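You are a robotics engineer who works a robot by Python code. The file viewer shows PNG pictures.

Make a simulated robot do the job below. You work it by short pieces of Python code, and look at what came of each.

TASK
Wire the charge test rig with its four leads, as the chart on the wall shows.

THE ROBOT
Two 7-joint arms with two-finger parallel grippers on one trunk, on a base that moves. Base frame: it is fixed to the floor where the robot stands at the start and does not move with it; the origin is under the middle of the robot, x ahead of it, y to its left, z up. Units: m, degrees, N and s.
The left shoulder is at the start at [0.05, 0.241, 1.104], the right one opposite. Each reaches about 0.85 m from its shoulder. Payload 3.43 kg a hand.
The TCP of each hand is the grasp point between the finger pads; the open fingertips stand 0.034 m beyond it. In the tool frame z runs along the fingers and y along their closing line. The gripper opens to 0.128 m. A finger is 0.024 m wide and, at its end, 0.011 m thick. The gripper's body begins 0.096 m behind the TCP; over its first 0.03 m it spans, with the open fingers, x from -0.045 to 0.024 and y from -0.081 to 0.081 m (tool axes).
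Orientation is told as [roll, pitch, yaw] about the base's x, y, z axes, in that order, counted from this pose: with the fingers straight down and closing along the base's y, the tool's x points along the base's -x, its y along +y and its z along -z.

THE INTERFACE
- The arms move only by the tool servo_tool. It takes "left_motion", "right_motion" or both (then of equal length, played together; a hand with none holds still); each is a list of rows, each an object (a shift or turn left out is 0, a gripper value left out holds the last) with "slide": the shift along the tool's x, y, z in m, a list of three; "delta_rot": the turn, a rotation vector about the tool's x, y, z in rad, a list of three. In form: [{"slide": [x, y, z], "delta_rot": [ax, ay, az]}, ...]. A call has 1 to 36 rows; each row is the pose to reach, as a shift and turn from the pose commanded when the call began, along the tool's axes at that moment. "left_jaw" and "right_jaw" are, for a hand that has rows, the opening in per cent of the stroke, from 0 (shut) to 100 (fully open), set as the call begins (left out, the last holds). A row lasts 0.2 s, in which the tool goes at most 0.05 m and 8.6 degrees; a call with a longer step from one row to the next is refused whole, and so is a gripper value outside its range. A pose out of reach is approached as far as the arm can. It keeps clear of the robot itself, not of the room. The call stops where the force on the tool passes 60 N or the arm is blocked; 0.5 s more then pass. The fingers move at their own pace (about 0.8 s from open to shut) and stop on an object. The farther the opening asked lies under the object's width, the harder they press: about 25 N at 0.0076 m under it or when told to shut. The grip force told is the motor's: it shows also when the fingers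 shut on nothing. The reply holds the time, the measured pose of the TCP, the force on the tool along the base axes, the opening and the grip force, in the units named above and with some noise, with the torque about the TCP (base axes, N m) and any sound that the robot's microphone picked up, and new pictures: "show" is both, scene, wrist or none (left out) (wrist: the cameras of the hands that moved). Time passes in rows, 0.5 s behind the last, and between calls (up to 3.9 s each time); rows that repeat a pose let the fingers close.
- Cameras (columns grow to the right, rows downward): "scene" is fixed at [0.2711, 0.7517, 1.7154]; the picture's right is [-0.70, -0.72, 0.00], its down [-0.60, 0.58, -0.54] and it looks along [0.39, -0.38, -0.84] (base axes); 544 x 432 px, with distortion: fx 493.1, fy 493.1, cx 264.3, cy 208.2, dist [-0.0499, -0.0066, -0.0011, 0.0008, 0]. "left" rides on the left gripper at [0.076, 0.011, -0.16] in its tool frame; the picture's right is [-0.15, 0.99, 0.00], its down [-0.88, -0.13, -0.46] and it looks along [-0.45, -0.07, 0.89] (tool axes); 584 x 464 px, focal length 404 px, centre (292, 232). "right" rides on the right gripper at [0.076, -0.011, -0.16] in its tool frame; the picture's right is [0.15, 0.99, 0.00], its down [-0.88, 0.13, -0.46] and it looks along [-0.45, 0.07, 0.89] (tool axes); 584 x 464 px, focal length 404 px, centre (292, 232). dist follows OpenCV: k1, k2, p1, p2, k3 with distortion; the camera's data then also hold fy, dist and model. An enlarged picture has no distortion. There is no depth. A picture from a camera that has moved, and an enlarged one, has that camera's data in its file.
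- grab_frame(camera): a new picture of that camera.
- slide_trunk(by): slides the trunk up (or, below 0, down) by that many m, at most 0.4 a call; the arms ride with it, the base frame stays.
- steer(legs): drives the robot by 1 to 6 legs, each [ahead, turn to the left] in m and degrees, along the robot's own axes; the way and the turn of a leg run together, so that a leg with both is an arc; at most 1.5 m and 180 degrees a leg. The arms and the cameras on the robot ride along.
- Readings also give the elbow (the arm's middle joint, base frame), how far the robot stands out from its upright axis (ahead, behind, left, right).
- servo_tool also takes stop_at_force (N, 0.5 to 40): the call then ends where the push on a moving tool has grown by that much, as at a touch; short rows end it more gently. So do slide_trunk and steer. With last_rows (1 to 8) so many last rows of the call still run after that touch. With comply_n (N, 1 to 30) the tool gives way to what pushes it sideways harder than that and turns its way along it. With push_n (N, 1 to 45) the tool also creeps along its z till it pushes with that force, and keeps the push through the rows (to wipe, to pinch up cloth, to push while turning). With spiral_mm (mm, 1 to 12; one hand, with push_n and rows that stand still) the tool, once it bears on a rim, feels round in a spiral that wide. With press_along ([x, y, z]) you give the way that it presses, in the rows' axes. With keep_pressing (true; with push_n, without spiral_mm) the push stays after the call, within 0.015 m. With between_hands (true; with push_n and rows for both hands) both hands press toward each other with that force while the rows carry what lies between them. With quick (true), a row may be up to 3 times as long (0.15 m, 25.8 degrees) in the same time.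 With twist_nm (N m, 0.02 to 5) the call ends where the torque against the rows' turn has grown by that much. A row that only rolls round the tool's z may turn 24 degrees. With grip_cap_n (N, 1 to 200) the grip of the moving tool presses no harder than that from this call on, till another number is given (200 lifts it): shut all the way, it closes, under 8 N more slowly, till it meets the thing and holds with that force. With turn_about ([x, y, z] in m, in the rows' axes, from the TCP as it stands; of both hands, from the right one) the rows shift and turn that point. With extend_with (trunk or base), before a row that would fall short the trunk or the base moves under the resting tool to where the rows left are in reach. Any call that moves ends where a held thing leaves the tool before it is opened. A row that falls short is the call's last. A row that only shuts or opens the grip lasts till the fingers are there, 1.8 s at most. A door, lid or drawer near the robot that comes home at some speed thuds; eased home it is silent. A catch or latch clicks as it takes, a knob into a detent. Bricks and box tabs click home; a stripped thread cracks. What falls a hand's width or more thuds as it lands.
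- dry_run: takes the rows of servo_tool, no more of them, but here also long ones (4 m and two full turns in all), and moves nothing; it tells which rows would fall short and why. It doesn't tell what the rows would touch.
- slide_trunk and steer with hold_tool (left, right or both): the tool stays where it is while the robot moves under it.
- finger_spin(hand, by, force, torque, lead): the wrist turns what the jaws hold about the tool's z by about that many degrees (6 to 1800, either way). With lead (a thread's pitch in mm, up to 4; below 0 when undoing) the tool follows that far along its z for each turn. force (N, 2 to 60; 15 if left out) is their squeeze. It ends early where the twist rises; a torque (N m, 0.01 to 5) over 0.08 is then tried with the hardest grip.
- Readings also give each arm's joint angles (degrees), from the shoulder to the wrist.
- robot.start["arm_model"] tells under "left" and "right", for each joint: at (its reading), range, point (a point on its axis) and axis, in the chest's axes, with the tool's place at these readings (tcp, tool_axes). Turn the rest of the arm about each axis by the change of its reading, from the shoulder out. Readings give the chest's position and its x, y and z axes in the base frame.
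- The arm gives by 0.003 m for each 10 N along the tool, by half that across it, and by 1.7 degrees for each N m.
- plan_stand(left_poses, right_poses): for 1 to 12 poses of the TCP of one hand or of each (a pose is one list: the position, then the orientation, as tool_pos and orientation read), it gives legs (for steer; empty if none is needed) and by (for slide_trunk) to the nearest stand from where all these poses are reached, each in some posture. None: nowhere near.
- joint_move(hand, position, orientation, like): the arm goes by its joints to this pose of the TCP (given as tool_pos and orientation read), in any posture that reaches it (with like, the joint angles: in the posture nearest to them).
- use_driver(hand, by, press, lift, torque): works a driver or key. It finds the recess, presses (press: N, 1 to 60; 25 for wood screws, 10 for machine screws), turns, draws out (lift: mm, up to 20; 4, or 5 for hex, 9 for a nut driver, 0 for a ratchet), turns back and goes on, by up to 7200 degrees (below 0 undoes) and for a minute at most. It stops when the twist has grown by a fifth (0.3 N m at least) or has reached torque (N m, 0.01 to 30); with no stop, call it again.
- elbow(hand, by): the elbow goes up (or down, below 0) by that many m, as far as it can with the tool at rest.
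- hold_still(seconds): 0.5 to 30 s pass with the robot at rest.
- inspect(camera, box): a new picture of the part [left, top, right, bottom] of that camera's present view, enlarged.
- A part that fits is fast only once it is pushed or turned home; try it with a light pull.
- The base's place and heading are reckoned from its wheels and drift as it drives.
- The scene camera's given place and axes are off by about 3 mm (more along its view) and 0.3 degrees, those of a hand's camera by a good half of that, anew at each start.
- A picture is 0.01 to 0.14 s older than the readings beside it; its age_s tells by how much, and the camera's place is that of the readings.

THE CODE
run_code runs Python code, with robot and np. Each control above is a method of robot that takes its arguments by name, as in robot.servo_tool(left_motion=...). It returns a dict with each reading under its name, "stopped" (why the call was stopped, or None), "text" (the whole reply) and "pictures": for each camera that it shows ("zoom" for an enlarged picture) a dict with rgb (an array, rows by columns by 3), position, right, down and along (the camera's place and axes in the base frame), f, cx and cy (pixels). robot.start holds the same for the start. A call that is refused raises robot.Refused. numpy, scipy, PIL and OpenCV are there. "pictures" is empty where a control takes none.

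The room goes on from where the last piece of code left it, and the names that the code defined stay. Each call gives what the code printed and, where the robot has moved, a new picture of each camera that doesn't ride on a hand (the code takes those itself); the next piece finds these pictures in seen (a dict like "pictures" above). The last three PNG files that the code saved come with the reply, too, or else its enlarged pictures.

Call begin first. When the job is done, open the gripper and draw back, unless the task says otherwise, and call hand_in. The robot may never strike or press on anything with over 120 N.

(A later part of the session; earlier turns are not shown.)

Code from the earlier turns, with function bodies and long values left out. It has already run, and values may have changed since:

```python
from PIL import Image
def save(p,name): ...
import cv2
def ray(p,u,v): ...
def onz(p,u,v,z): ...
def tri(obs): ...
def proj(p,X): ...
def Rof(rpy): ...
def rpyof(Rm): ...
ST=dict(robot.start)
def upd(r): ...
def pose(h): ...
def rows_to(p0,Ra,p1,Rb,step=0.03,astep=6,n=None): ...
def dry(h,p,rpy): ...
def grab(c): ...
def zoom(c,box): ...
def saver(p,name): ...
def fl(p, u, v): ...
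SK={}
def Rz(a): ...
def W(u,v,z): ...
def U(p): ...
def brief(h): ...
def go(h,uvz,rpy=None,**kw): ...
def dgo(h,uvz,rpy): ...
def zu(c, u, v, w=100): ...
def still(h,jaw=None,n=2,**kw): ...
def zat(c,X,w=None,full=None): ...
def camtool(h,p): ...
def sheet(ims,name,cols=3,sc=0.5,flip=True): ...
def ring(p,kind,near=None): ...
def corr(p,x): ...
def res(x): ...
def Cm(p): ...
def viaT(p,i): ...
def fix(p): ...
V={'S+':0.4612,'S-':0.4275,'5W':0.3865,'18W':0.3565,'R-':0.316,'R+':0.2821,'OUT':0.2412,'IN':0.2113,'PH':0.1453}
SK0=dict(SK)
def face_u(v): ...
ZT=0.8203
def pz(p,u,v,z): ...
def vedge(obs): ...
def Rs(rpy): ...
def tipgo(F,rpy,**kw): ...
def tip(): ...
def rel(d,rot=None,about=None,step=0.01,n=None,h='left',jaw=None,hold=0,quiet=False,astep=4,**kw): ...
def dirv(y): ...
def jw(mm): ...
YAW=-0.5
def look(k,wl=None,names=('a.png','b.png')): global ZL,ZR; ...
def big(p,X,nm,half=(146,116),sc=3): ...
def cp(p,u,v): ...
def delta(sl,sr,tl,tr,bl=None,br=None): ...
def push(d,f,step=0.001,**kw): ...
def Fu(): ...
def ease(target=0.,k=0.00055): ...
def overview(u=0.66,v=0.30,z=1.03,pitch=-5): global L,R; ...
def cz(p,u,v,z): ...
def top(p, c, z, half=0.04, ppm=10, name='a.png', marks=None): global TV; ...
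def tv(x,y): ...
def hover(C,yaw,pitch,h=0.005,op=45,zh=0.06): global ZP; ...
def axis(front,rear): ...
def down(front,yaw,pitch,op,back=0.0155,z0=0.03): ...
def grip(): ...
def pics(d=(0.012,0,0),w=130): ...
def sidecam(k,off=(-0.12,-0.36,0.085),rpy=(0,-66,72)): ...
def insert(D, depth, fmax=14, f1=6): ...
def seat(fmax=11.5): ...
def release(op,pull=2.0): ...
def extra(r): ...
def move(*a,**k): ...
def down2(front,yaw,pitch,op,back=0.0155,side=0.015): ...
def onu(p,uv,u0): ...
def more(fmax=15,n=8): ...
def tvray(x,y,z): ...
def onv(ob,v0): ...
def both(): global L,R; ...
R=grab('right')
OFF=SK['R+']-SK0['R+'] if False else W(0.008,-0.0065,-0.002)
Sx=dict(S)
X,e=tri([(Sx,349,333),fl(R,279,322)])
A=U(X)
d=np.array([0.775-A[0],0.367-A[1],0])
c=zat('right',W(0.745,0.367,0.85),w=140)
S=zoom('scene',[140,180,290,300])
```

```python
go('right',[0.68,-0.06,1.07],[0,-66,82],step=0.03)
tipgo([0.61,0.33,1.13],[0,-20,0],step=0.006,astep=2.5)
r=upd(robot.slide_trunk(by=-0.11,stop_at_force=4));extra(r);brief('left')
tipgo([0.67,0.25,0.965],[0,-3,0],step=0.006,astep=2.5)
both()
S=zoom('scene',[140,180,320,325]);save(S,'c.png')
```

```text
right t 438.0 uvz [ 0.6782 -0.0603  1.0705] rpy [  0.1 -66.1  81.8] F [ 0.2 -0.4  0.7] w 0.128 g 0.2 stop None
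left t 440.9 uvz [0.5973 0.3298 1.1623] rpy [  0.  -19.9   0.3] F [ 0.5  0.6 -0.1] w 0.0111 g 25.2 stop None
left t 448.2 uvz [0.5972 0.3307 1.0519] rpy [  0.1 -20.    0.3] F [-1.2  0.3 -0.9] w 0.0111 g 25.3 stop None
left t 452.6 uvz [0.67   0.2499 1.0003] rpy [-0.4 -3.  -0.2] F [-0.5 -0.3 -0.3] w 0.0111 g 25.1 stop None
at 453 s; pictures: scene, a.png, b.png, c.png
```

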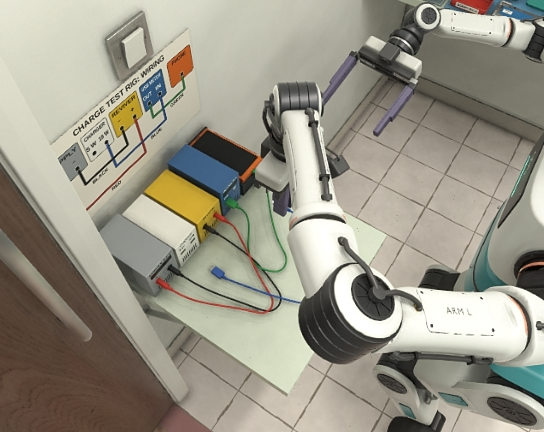

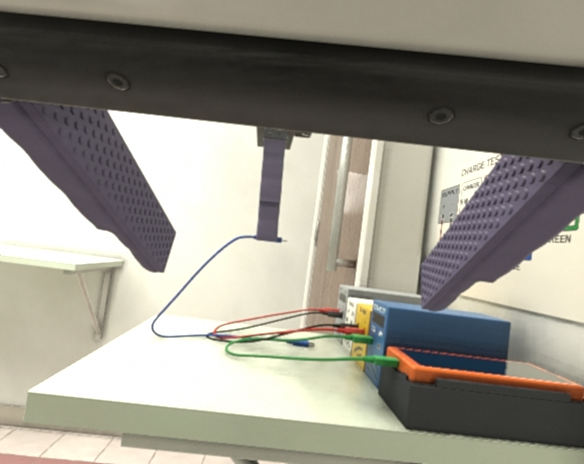

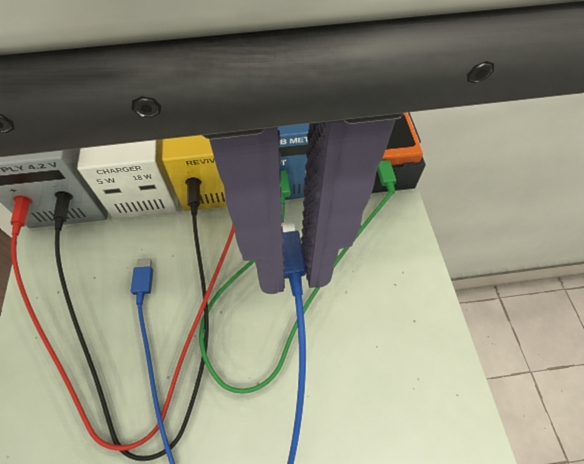

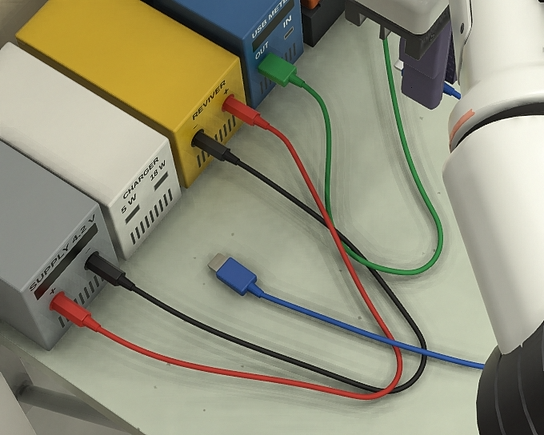

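```python
tipgo([0.772,0.2113,0.905],[0,-3,YAW],step=0.006)
tipgo([0.775,0.2113,0.872],[0,-3,YAW],step=0.005)
sidecam('IN',off=(-0.10,-0.35,0.085),rpy=(0,-66,74))
tipgo([0.779,0.2113,0.8612],[0,-3,YAW],step=0.003);print(tip())
look('IN')
c=zat('right',W(*tip())+W(0.012,0,0));saver(c,'c.png')
```

```text
left t 457.1 uvz [0.7687 0.2094 0.9397] rpy [ 0.  -3.2 -0.3] F [-0.1  0.6 -0.2] w 0.0111 g 25.1 stop None
left t 459.0 uvz [0.773  0.2132 0.9041] rpy [ 0.1 -2.8 -0.7] F [ 0.2 -0.  -0.3] w 0.0111 g 24.9 stop None
tcp [0.7498 0.0346 0.9532]
right t 460.9 uvz [0.7495 0.0354 0.9526] rpy [  0.3 -66.   74. ] F [ 0.7 -0.  -0.6] w 0.128 g 0.0 stop None
left t 462.0 uvz [0.7771 0.2104 0.8961] rpy [ 0.1 -2.8 -0.7] F [-0.5 -0.4 -0.7] w 0.0111 g 24.9 stop None
[0.7788 0.2105 0.8621]
at 463 s; pictures: scene, a.png, b.png, c.png
```

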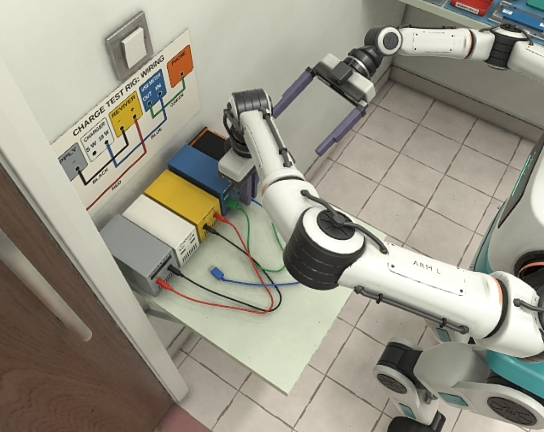

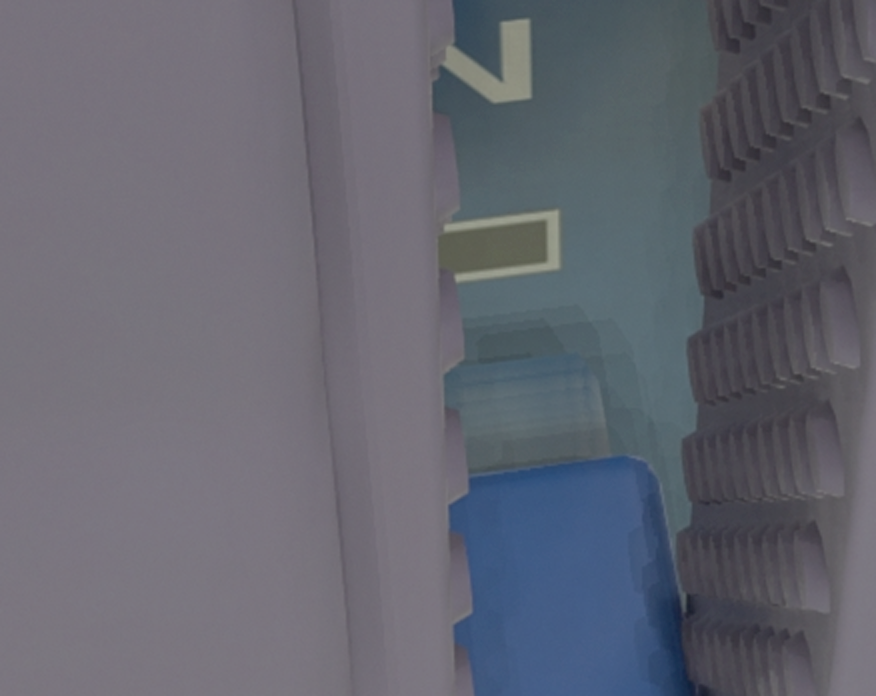

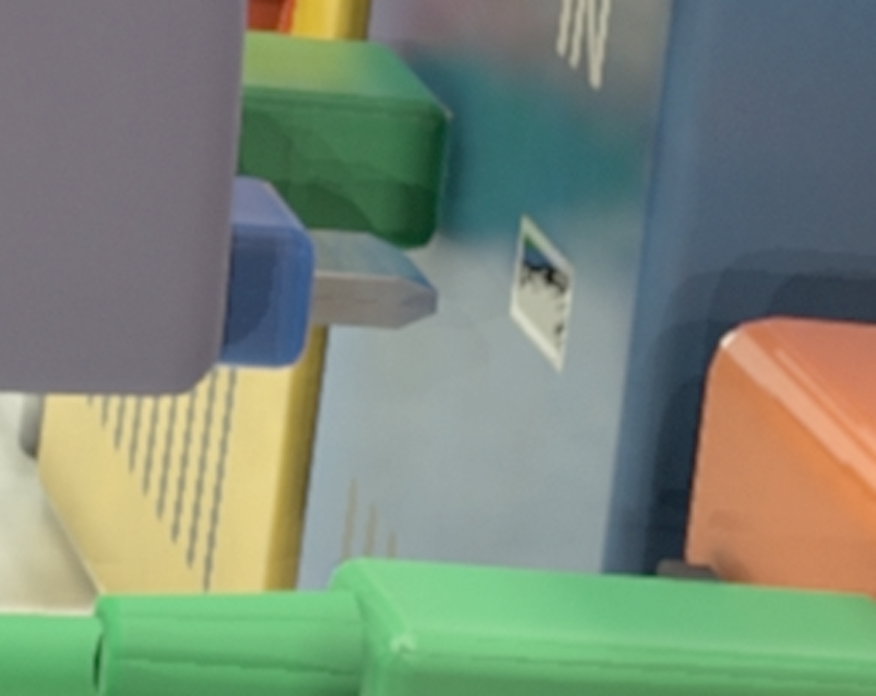

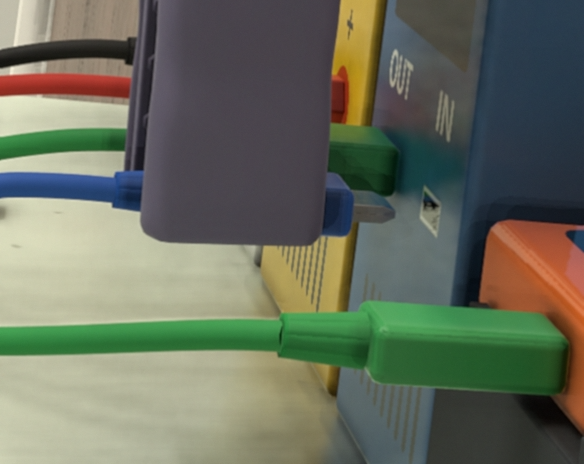

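```python
D=delta((547,240),(564,317),(598,396),(403,304))
T,_=tri([cp(ZL,598,396),cp(ZR,403,304)]);v0=U(T)[1]+0.004
a1,a2=onv(fl(c,115,188),v0),onv(fl(c,388,207),v0);d=a2-a1;print(a1,a2,np.degrees(np.arctan2(d[2],d[0])))
rel(D+[-0.004,0.0005,0],n=3,hold=1)
look('IN')
```

```text
socket [0.81   0.2058 0.866 ] [1.0, 1.0] tip [0.8015 0.2049 0.8662] [1.1, 1.1] S-T mm [ 8.4628  0.936  -0.193 ]
[0.7641 0.2089 0.8665] [0.8041 0.2089 0.867 ] 0.7135782726129974
left t 463.5 uvz [0.7827 0.2127 0.8952] rpy [ 0.1 -2.8 -0.7] F [-2.5  0.   7.2] w 0.0112 g 25.0 stop None
   tip [0.7844 0.2127 0.8612]
at 464 s; pictures: scene, a.png, b.png
```

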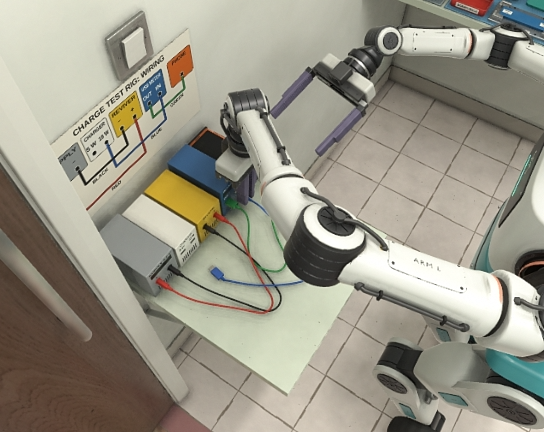

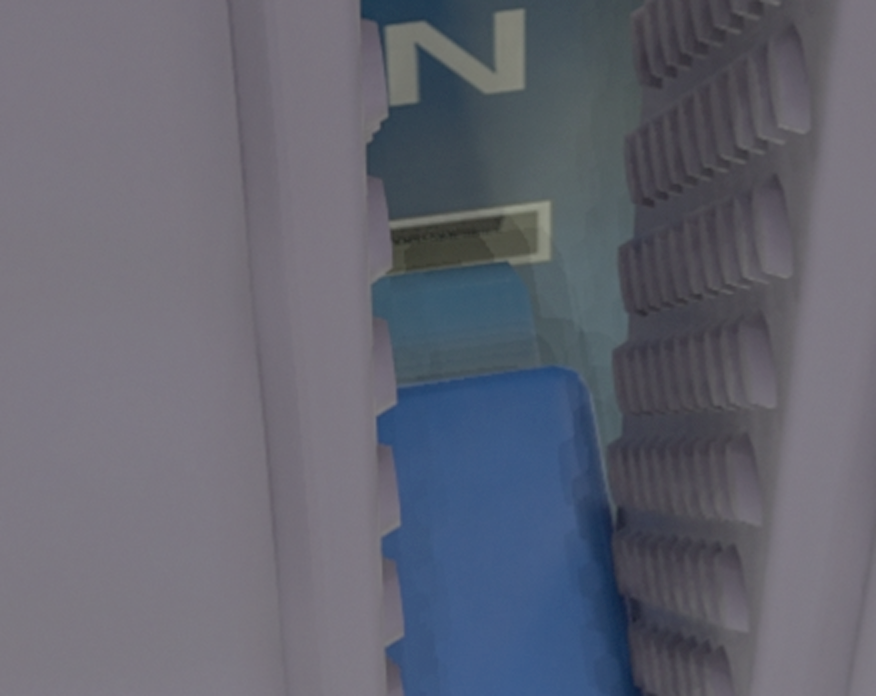

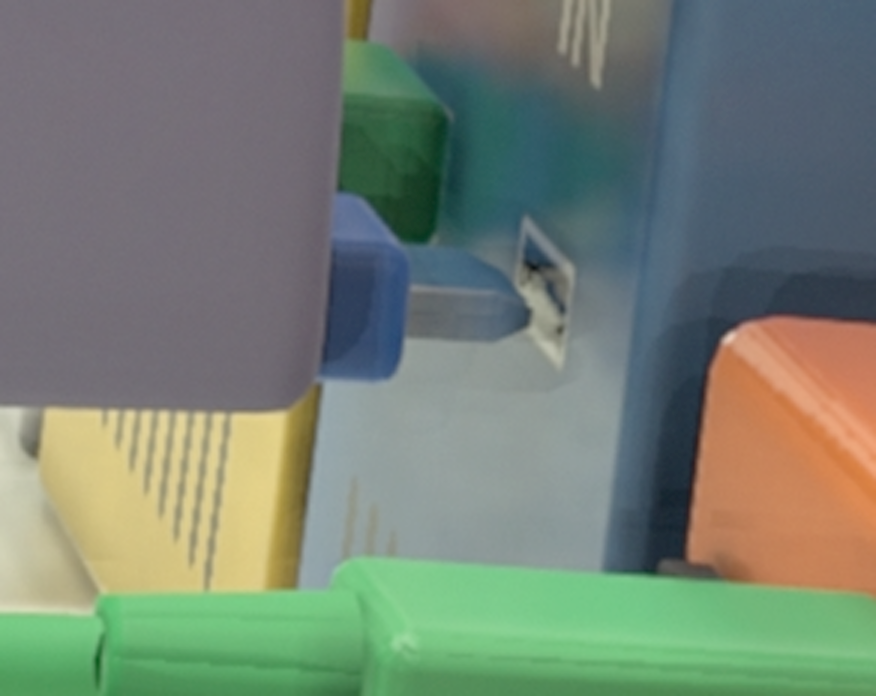

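```python
r=upd(robot.hold_still(seconds=1));print(r['text'])
D=delta((538,231),(564,317),(527,306),(492,318))
R=grab('right');saver(R,'a.png')
```

```text
time_s: 465.0
left_tool_pos: [0.7213, 0.3708, 0.8954]
left_orientation: [0.2, -2.8, 11.2]
left_ft_force: [-0.8, 0.1, 0.7]
left_mean force: [0.12, -0.14, 0.06]
left_torque: [0.01, 0.03, 0.0]
left_width: 0.0111
left_finger_force: 24.9
left_joint angles: [105.6, 21.1, -114.0, 65.6, 109.1, -77.9, 39.5]
left_elbow: [0.4409, 0.4882, 1.1763]
right_tool_pos: [0.7257, 0.1904, 0.9526]
right_orientation: [0.3, -66.0, 86.0]
right_ft_force: [-0.9, -0.6, -0.3]
right_mean force: [-0.13, 0.3, 0.0]
right_torque: [0.0, -0.04, -0.02]
right_width: 0.128
right_finger_force: 0.1
right_joint angles: [63.4, 39.0, -61.7, 91.9, 108.1, -44.6, -41.9]
right_elbow: [0.5357, -0.2654, 0.9984]
trunk travel left (down, up): [-0.273, 0.128]
robot x, y, heading: [0.1749, 0.0942, 11.6]
stands out: [0.639, 0.28, 0.409, 0.496]
chest position: [0.177, 0.0925, 1.1044]
chest axes: [[0.9791, 0.2036, 0.0], [-0.2036, 0.9791, 0.0], [0.0, 0.0, 1.0]]
socket [0.8102 0.2063 0.866 ] [0.8, 0.8] tip [0.8069 0.2073 0.8655] [0.9, 0.9] S-T mm [ 3.3317 -1.0474  0.5833]
at 465 s; pictures: scene, a.png
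```

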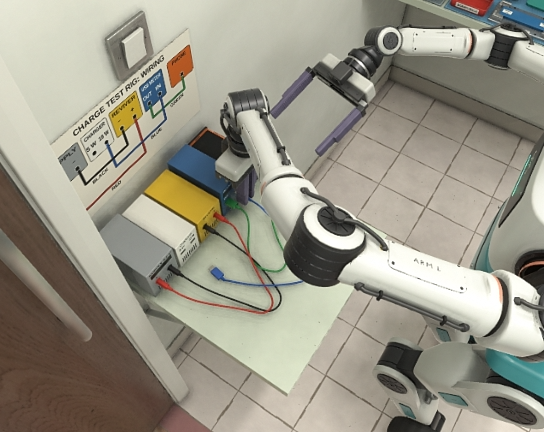

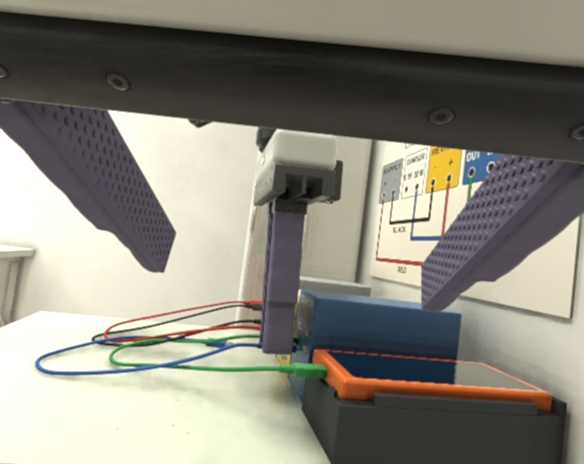

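```python
rel([0,-0.0005,0.0005],n=2,hold=1,quiet=True)
r=push(0.0045,6,step=0.0006)
look('IN',names=('c.png','b.png'))
ok=more(fmax=13,n=4);print(ok)
if ok: seat()
look('IN')
```

```text
left t 467.6 uvz [0.7848 0.2119 0.8955] rpy [ 0.2 -2.6 -0.7] F [-4.6  1.2  0.1] w 0.0111 g 24.8 stop None
   tip [0.7863 0.212  0.8615]
  mm [ 1.4 -1.1  0.4] F [-6.8 -0.5  0.1] [-0.01, 0.21, 0.01] None
  mm [ 3.6 -0.7  1. ] F [-11.1  -0.5  -1.7] [-0.07, 0.32, 0.0] None
heard: snap
  mm [ 6.5 -1.2  0.3] F [-8.6  0.7 -0.7] [-0.04, 0.32, 0.02] None
True
  seat F [-8.3  1.   0.1] [0.7929 0.2106 0.8618]
  seat F [-16.4   1.6   2.1] [0.7929 0.2107 0.862 ]
at 474 s; pictures: scene, c.png, a.png, b.png
```

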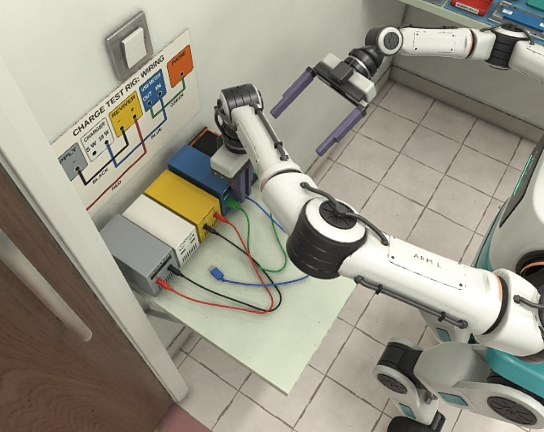

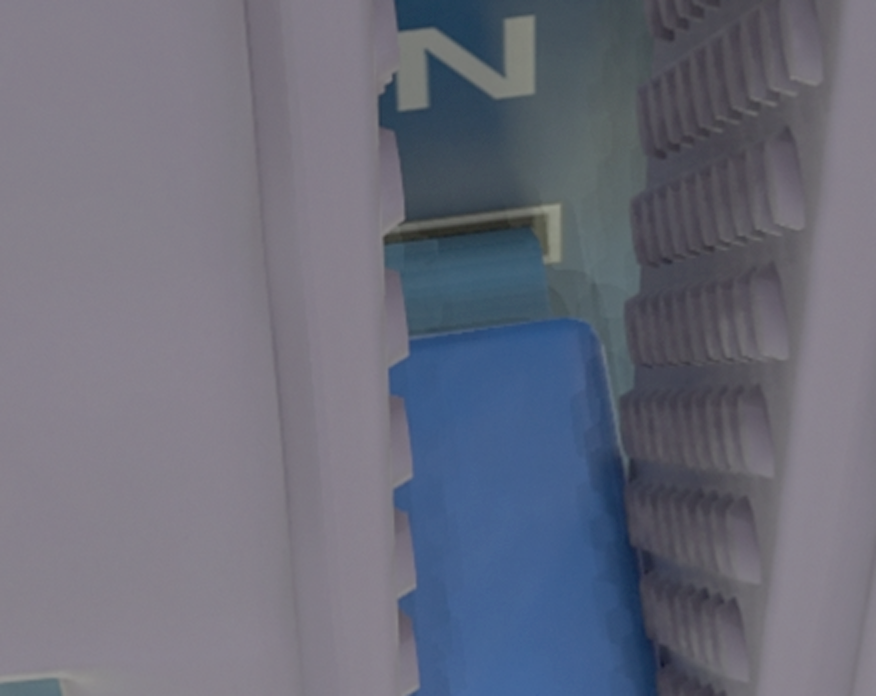

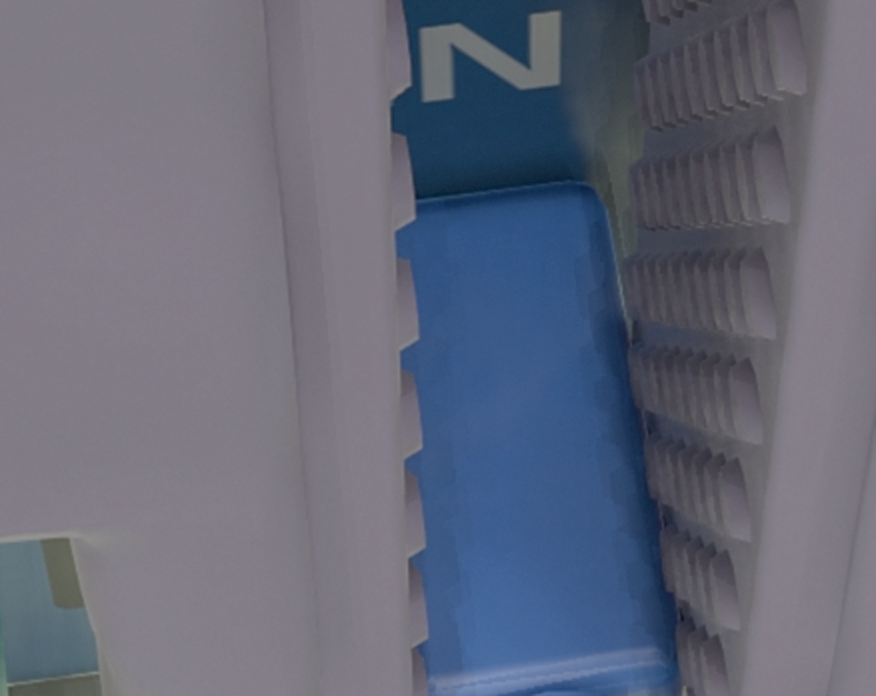

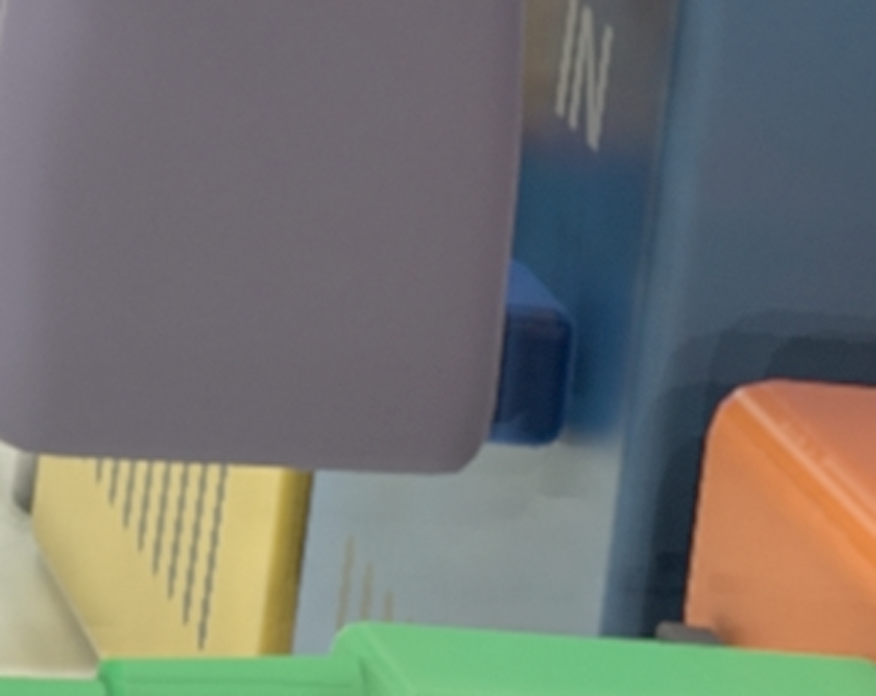

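```python
release(16)
b=zat('right',SK['IN']-W(0.012,0.0,0.0));saver(b,'b.png')
C=np.array([0.745,0.375,0])
tipgo([0.75,0.37,0.93],[0,-4,0])
hover(C,0,-4,h=0.008,zh=0.065)
c=zat('right',W(C[0],C[1],ZT+0.003));saver(c,'c.png')
```

```text
F [-15.8   0.8   2.3] tip [0.7929 0.2107 0.862 ]
  F [-6.6  0.2 -0.7] tip [0.793  0.2107 0.8617]
  F [ 3.1  0.2 -2.1] tip [0.7929 0.2106 0.8614]
left t 479.9 uvz [0.788  0.2127 0.8949] rpy [ 0.  -3.3 -0.6] F [ 0.8 -0.4  0.3] w 0.0158 g 0.1 stop None
left t 484.8 uvz [0.7482 0.3686 0.9639] rpy [-0.2 -3.8  0.2] F [-0.1  0.4 -0.4] w 0.0158 g 0.0 stop None
left t 485.7 uvz [0.7535 0.3741 0.9194] rpy [ 0.3 -3.6  0.1] F [0.4 0.  0.1] w 0.0452 g 0.0 stop None
at 486 s; pictures: scene, b.png, a.png, c.png
```

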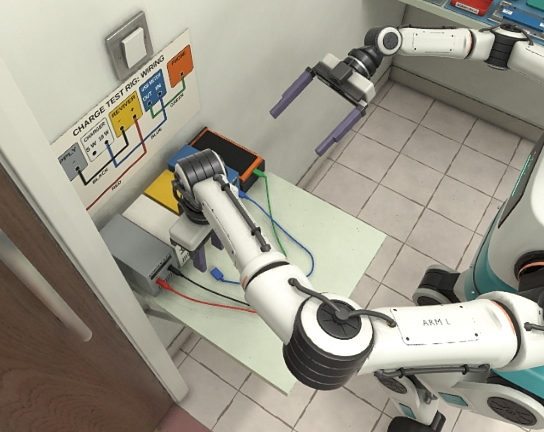

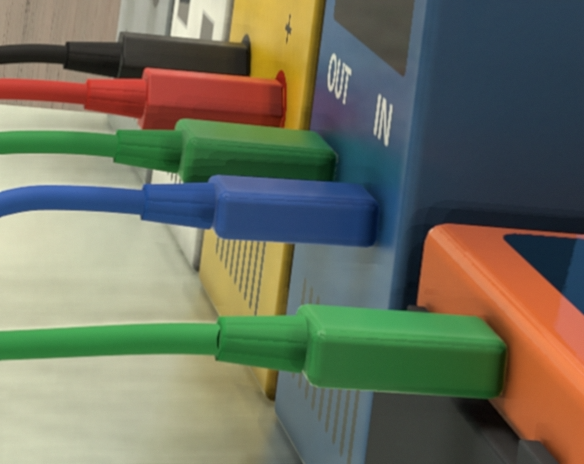

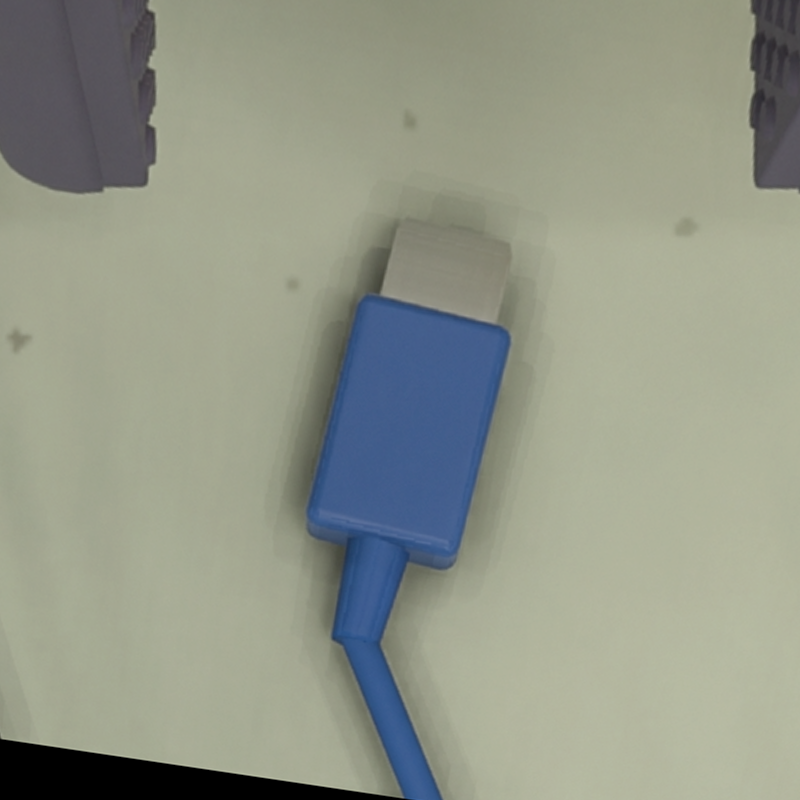

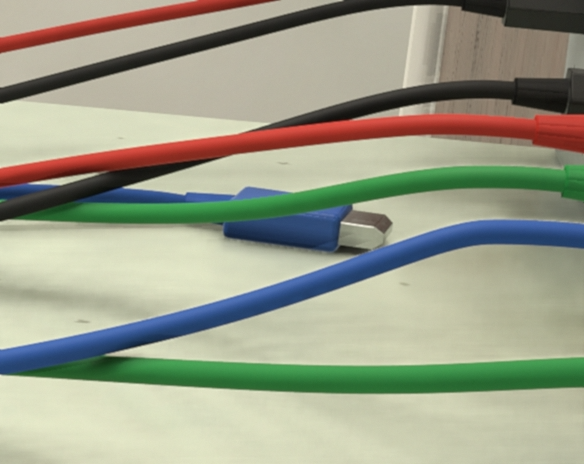

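```python
f,yaw=axis((437,311),(383,535))
down(f,yaw,-4,26,back=0.0165)
grip()
rel([0,0,0.038],step=0.005,quiet=True)
sidecam('18W',off=(-0.11,-0.36,0.105),rpy=(0,-64,73))
tipgo([0.776,0.3565,0.8615],[0,-4,YAW],step=0.004,astep=3);print(tip())
look('18W')
c=zat('right',W(*tip())+W(0.012,0,0));saver(c,'c.png')
```

```text
front [0.7539 0.3713 0.    ] len 0.023041701326073957 yaw -13.553764097731571
left t 491.9 uvz [0.7363 0.3751 0.8542] rpy [  0.3  -4.  -13.9] F [ 0.4 -0.9  0.8] w 0.0257 g 0.1 stop stopped in row 14 (left hand): the force on the tool changed by as much as was asked; the commanded pose now lies on the row's line, as far along as the tool got
   tip [0.7386 0.3747 0.8203]
z above expected mm -0.853790465483617
left t 493.8 uvz [0.7363 0.375  0.8542] rpy [  0.2  -3.9 -14.2] F [ 0.6  0.6 -0.4] w 0.0152 g 25.0 stop None
tip [0.7385 0.3746 0.8203]
tcp [0.7446 0.1691 0.967 ]
right t 497.7 uvz [0.7439 0.1683 0.9665] rpy [ -0.4 -64.1  73.1] F [ 0.  -0.3  0. ] w 0.128 g 0.0 stop None
left t 500.3 uvz [0.7746 0.3571 0.8974] rpy [ 0.  -4.2 -0.2] F [-0.3 -0.3 -0.3] w 0.0152 g 24.9 stop None
[0.7771 0.3571 0.8635]
at 501 s; pictures: scene, a.png, b.png, c.png
```

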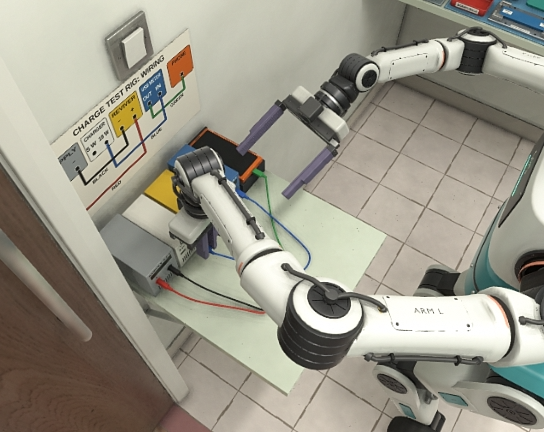

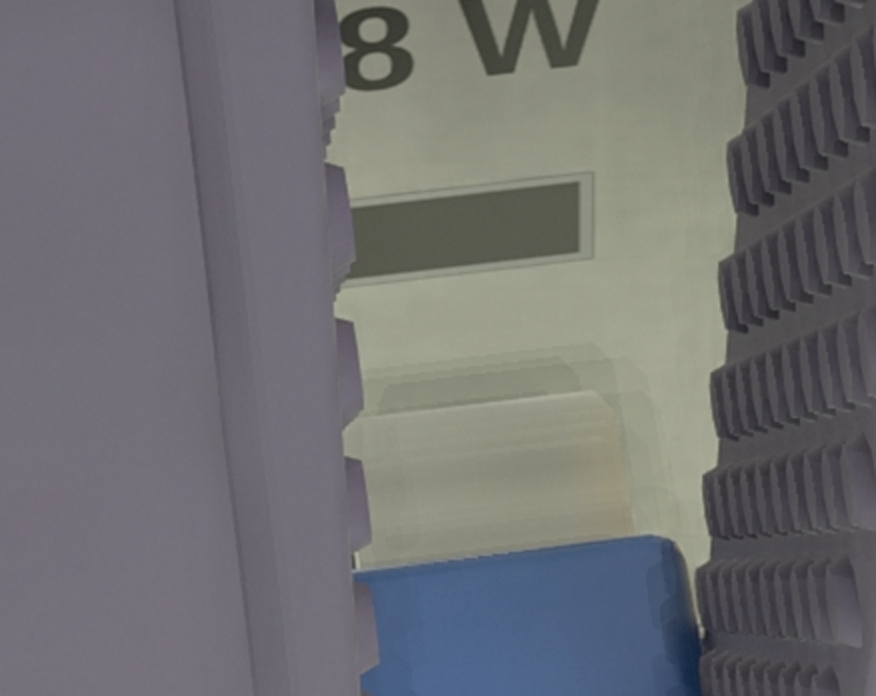

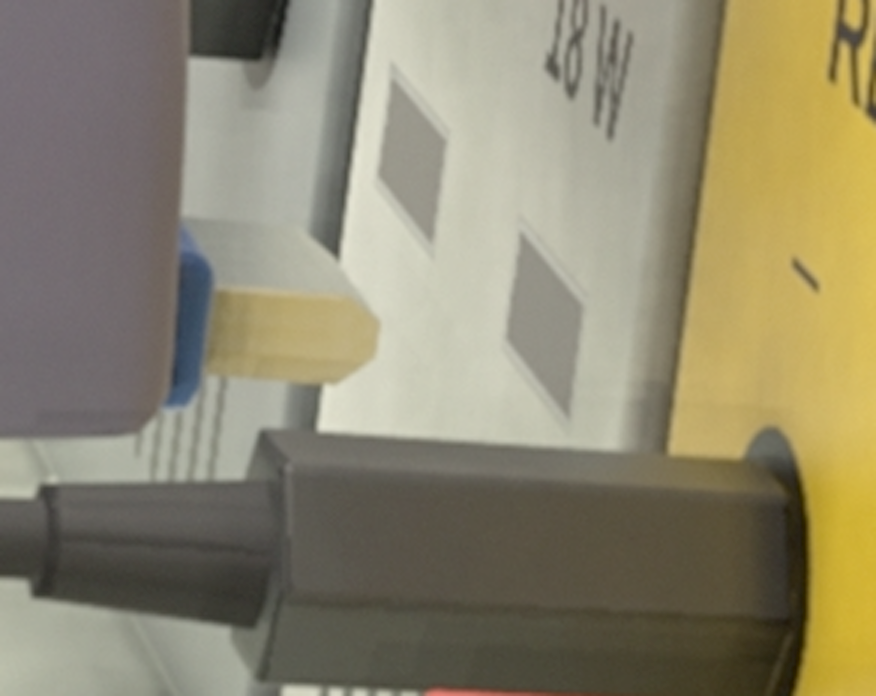

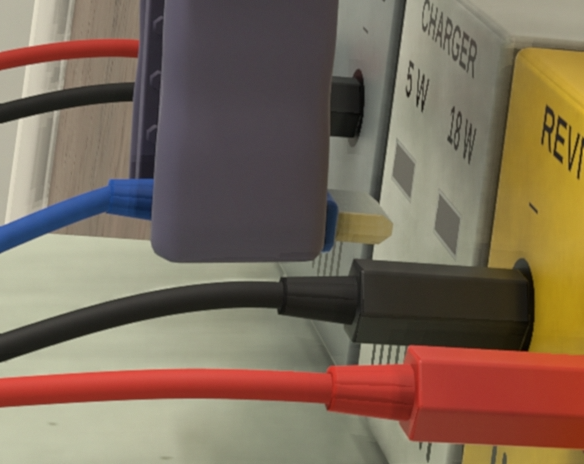

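```python
D=delta((579,217),(576,361),(615,440),(343,340))
T,_=tri([cp(ZL,615,440),cp(ZR,343,340)]);v0=U(T)[1]+0.006
a1,a2=onv(fl(c,109,197),v0),onv(fl(c,380,216),v0);d=a2-a1;print(a1,a2,np.degrees(np.arctan2(d[2],d[0])))
rel(D+[-0.005,0.0003,0],n=4,hold=1)
look('18W')
```

```text
socket [0.8124 0.3494 0.8661] [0.7, 0.7] tip [0.8002 0.3497 0.8663] [0.8, 0.8] S-T mm [12.1885 -0.3067 -0.1405]
[0.7601 0.3557 0.8669] [0.8022 0.3557 0.867 ] 0.03050406161078777
left t 502.0 uvz [0.7816 0.3561 0.8957] rpy [ 0.  -4.2 -0.3] F [ 0.1 -0.4  0.5] w 0.0152 g 24.7 stop None
   tip [0.7841 0.3561 0.8618]
at 502 s; pictures: scene, a.png, b.png
```

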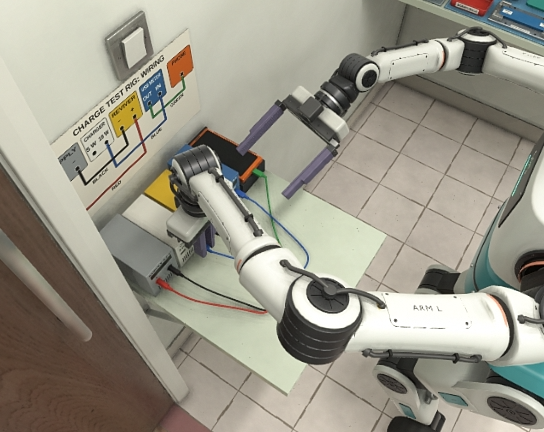

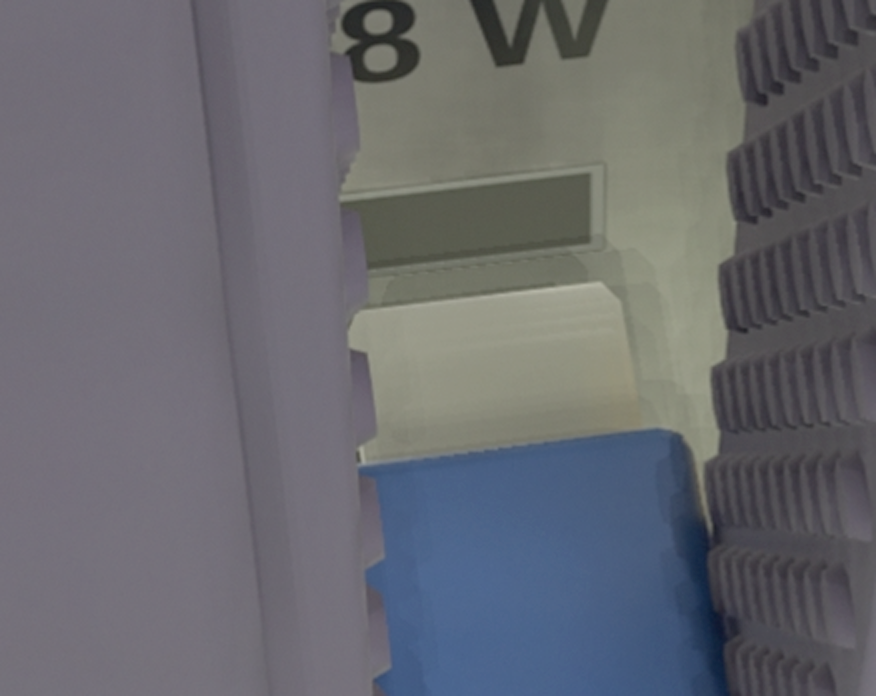

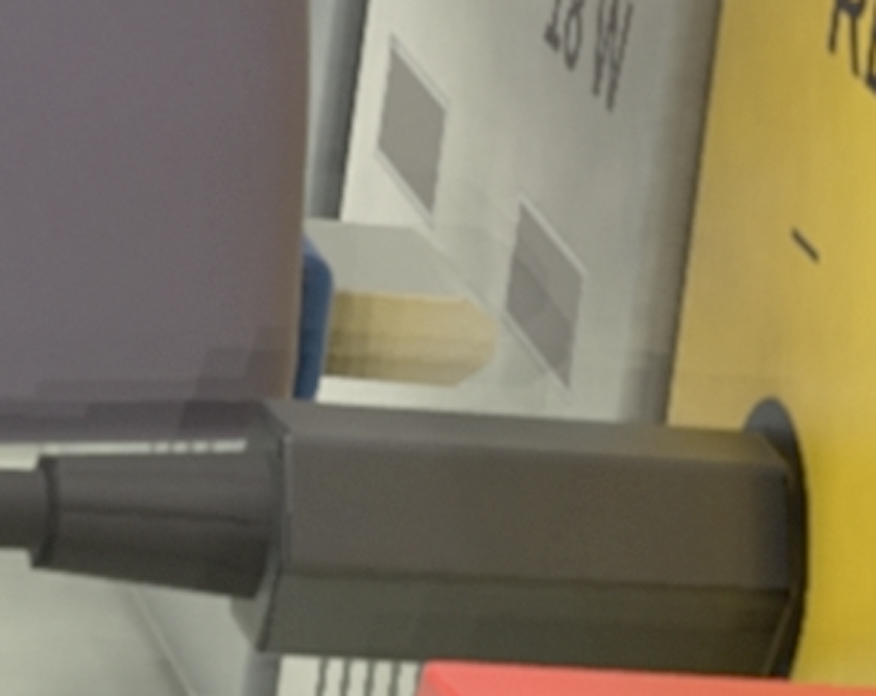

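```python
D=delta((590,207),(575,331),(620,330),(463,343))
D=D+[-0.0018,0.0003,0]
n=dirv(YAW);along=D@n;rel(D-along*n,n=2,hold=1,quiet=True)
r=push(along+0.003,6,step=0.0006)
look('18W',names=('c.png','b.png'))
ok=more(fmax=13,n=5);print(ok)
if ok: seat()
look('18W')
```

```text
socket [0.8124 0.3492 0.8663] [0.6, 0.6] tip [0.8065 0.3488 0.8654] [0.7, 0.7] S-T mm [5.9162 0.3891 0.8997]
left t 505.8 uvz [0.7874 0.3565 0.8955] rpy [ 0.  -4.  -0.3] F [-3.3  1.5 -0.2] w 0.0152 g 24.8 stop None
   tip [0.7898 0.3565 0.8616]
  mm [1.7 0.5 0.4] F [-6.2  0.2 -0.8] [-0.05, 0.21, -0.03] None
  mm [2.2 0.6 0.9] F [-9.5  0.3  2.5] [-0.03, 0.26, -0.05] None
heard: snap
  mm [ 5.8 -0.3  0.4] F [-7.9 -1.   1.1] [-0.07, 0.22, -0.05] None
True
  seat F [-7.4 -0.1  0.3] [0.7957 0.3562 0.862 ]
  seat F [-12.6   0.    1.4] [0.796  0.3575 0.8631]
at 512 s; pictures: scene, c.png, a.png, b.png
```

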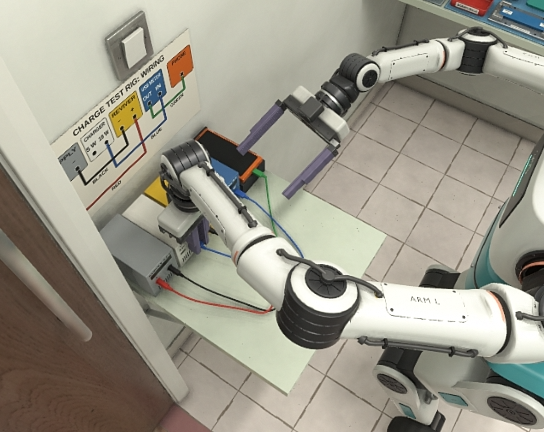

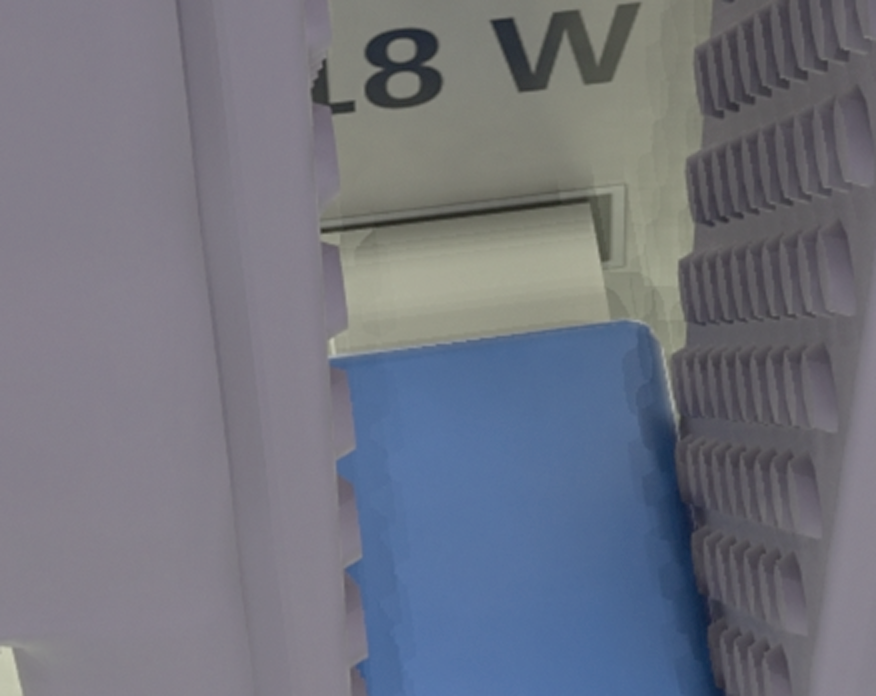

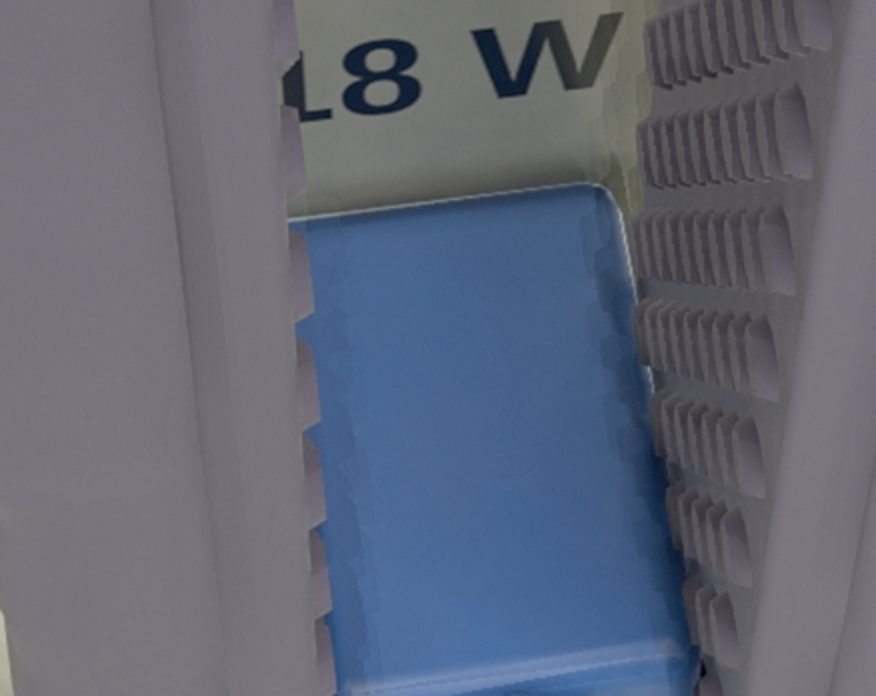

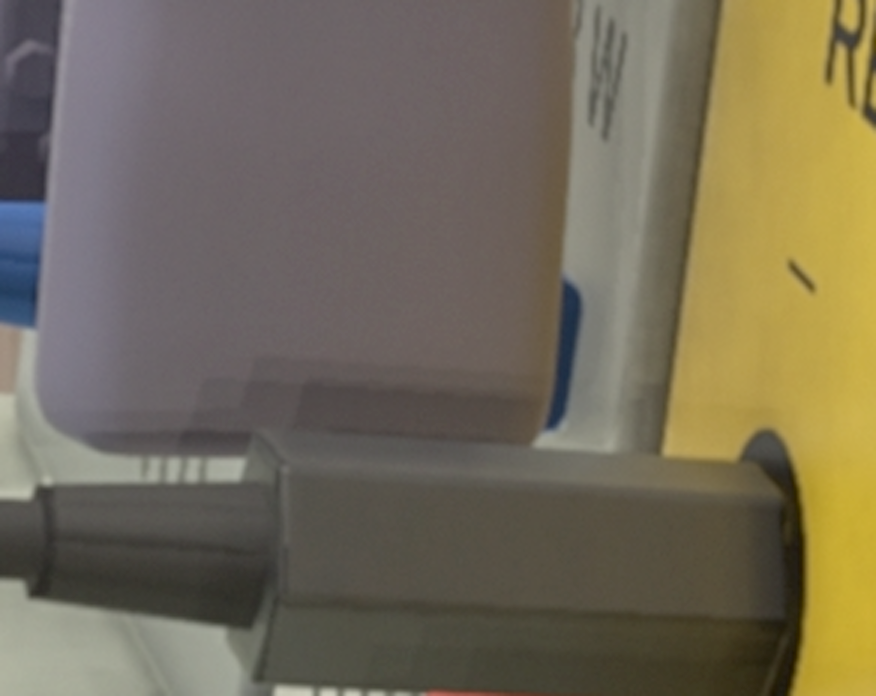

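```python
release(22)
b=zat('right',SK['18W']-W(0.012,0.0,0.0),w=130);saver(b,'c.png')
go('right',[0.68,-0.06,1.0],[0,-66,72],step=0.02)
go('left',[0.68,0.31,1.03],[0,-30,0],jaw=100);upd(robot.hold_still(seconds=1))
L=fix(grab('left'))
Image.fromarray(cv2.resize(np.ascontiguousarray(L['rgb'][::-1,::-1]),None,fx=2,fy=2,interpolation=cv2.INTER_CUBIC)).save('a.png')
go('left',[0.745,0.37,1.0],[0,-5,0],jaw=100);upd(robot.hold_still(seconds=0.5))
ims=[]
for ks in (('S+','S-'),('18W','R-')):
    go('left',[0.765,(V[ks[0]]+V[ks[1]])/2-0.01,0.99],[0,-5,0],quiet=True);fL=fix(grab('left'))
    ims.append(zat('left',(SK[ks[0]]+SK[ks[1]])/2-W(0.012,0,0),w=130,full=fL))
for ks in (('R+','OUT'),('IN','PH')):
    go('left',[0.765,(V[ks[0]]+V[ks[1]])/2-0.01,0.99],[0,-5,0],quiet=True);fL=fix(grab('left'))
    ims.append(zat('left',(SK[ks[0]]+SK[ks[1]])/2-W(0.012,0,0),w=140,full=fL))
sheet(ims,'b.png',cols=2,sc=1)
```

```text
F [-12.5   0.6   1.5] tip [0.796  0.3575 0.8631]
  F [-4.7  0.3  0.5] tip [0.7961 0.3575 0.863 ]
  F [ 3.4 -0.4  0.5] tip [0.7969 0.3567 0.8616]
left t 517.8 uvz [0.7946 0.3569 0.8955] rpy [-0.4 -4.  -0.3] F [-0.7 -0.4  0.2] w 0.0218 g 0.0 stop None
right t 523.9 uvz [ 0.6788 -0.0616  0.9996] rpy [  0.9 -65.7  71.2] F [ 0.2 -0.8  0.6] w 0.128 g 0.0 stop None
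left t 525.4 uvz [0.6798 0.3092 1.0295] rpy [  0.2 -30.2   0.3] F [ 0.1 -0.5  0.3] w 0.1277 g 0.1 stop None
left t 527.8 uvz [0.7453 0.3683 0.9985] rpy [-0.1 -5.  -0.1] F [ 0.   0.1 -0.2] w 0.1277 g 0.0 stop None
at 533 s; pictures: scene, c.png, a.png, b.png
```

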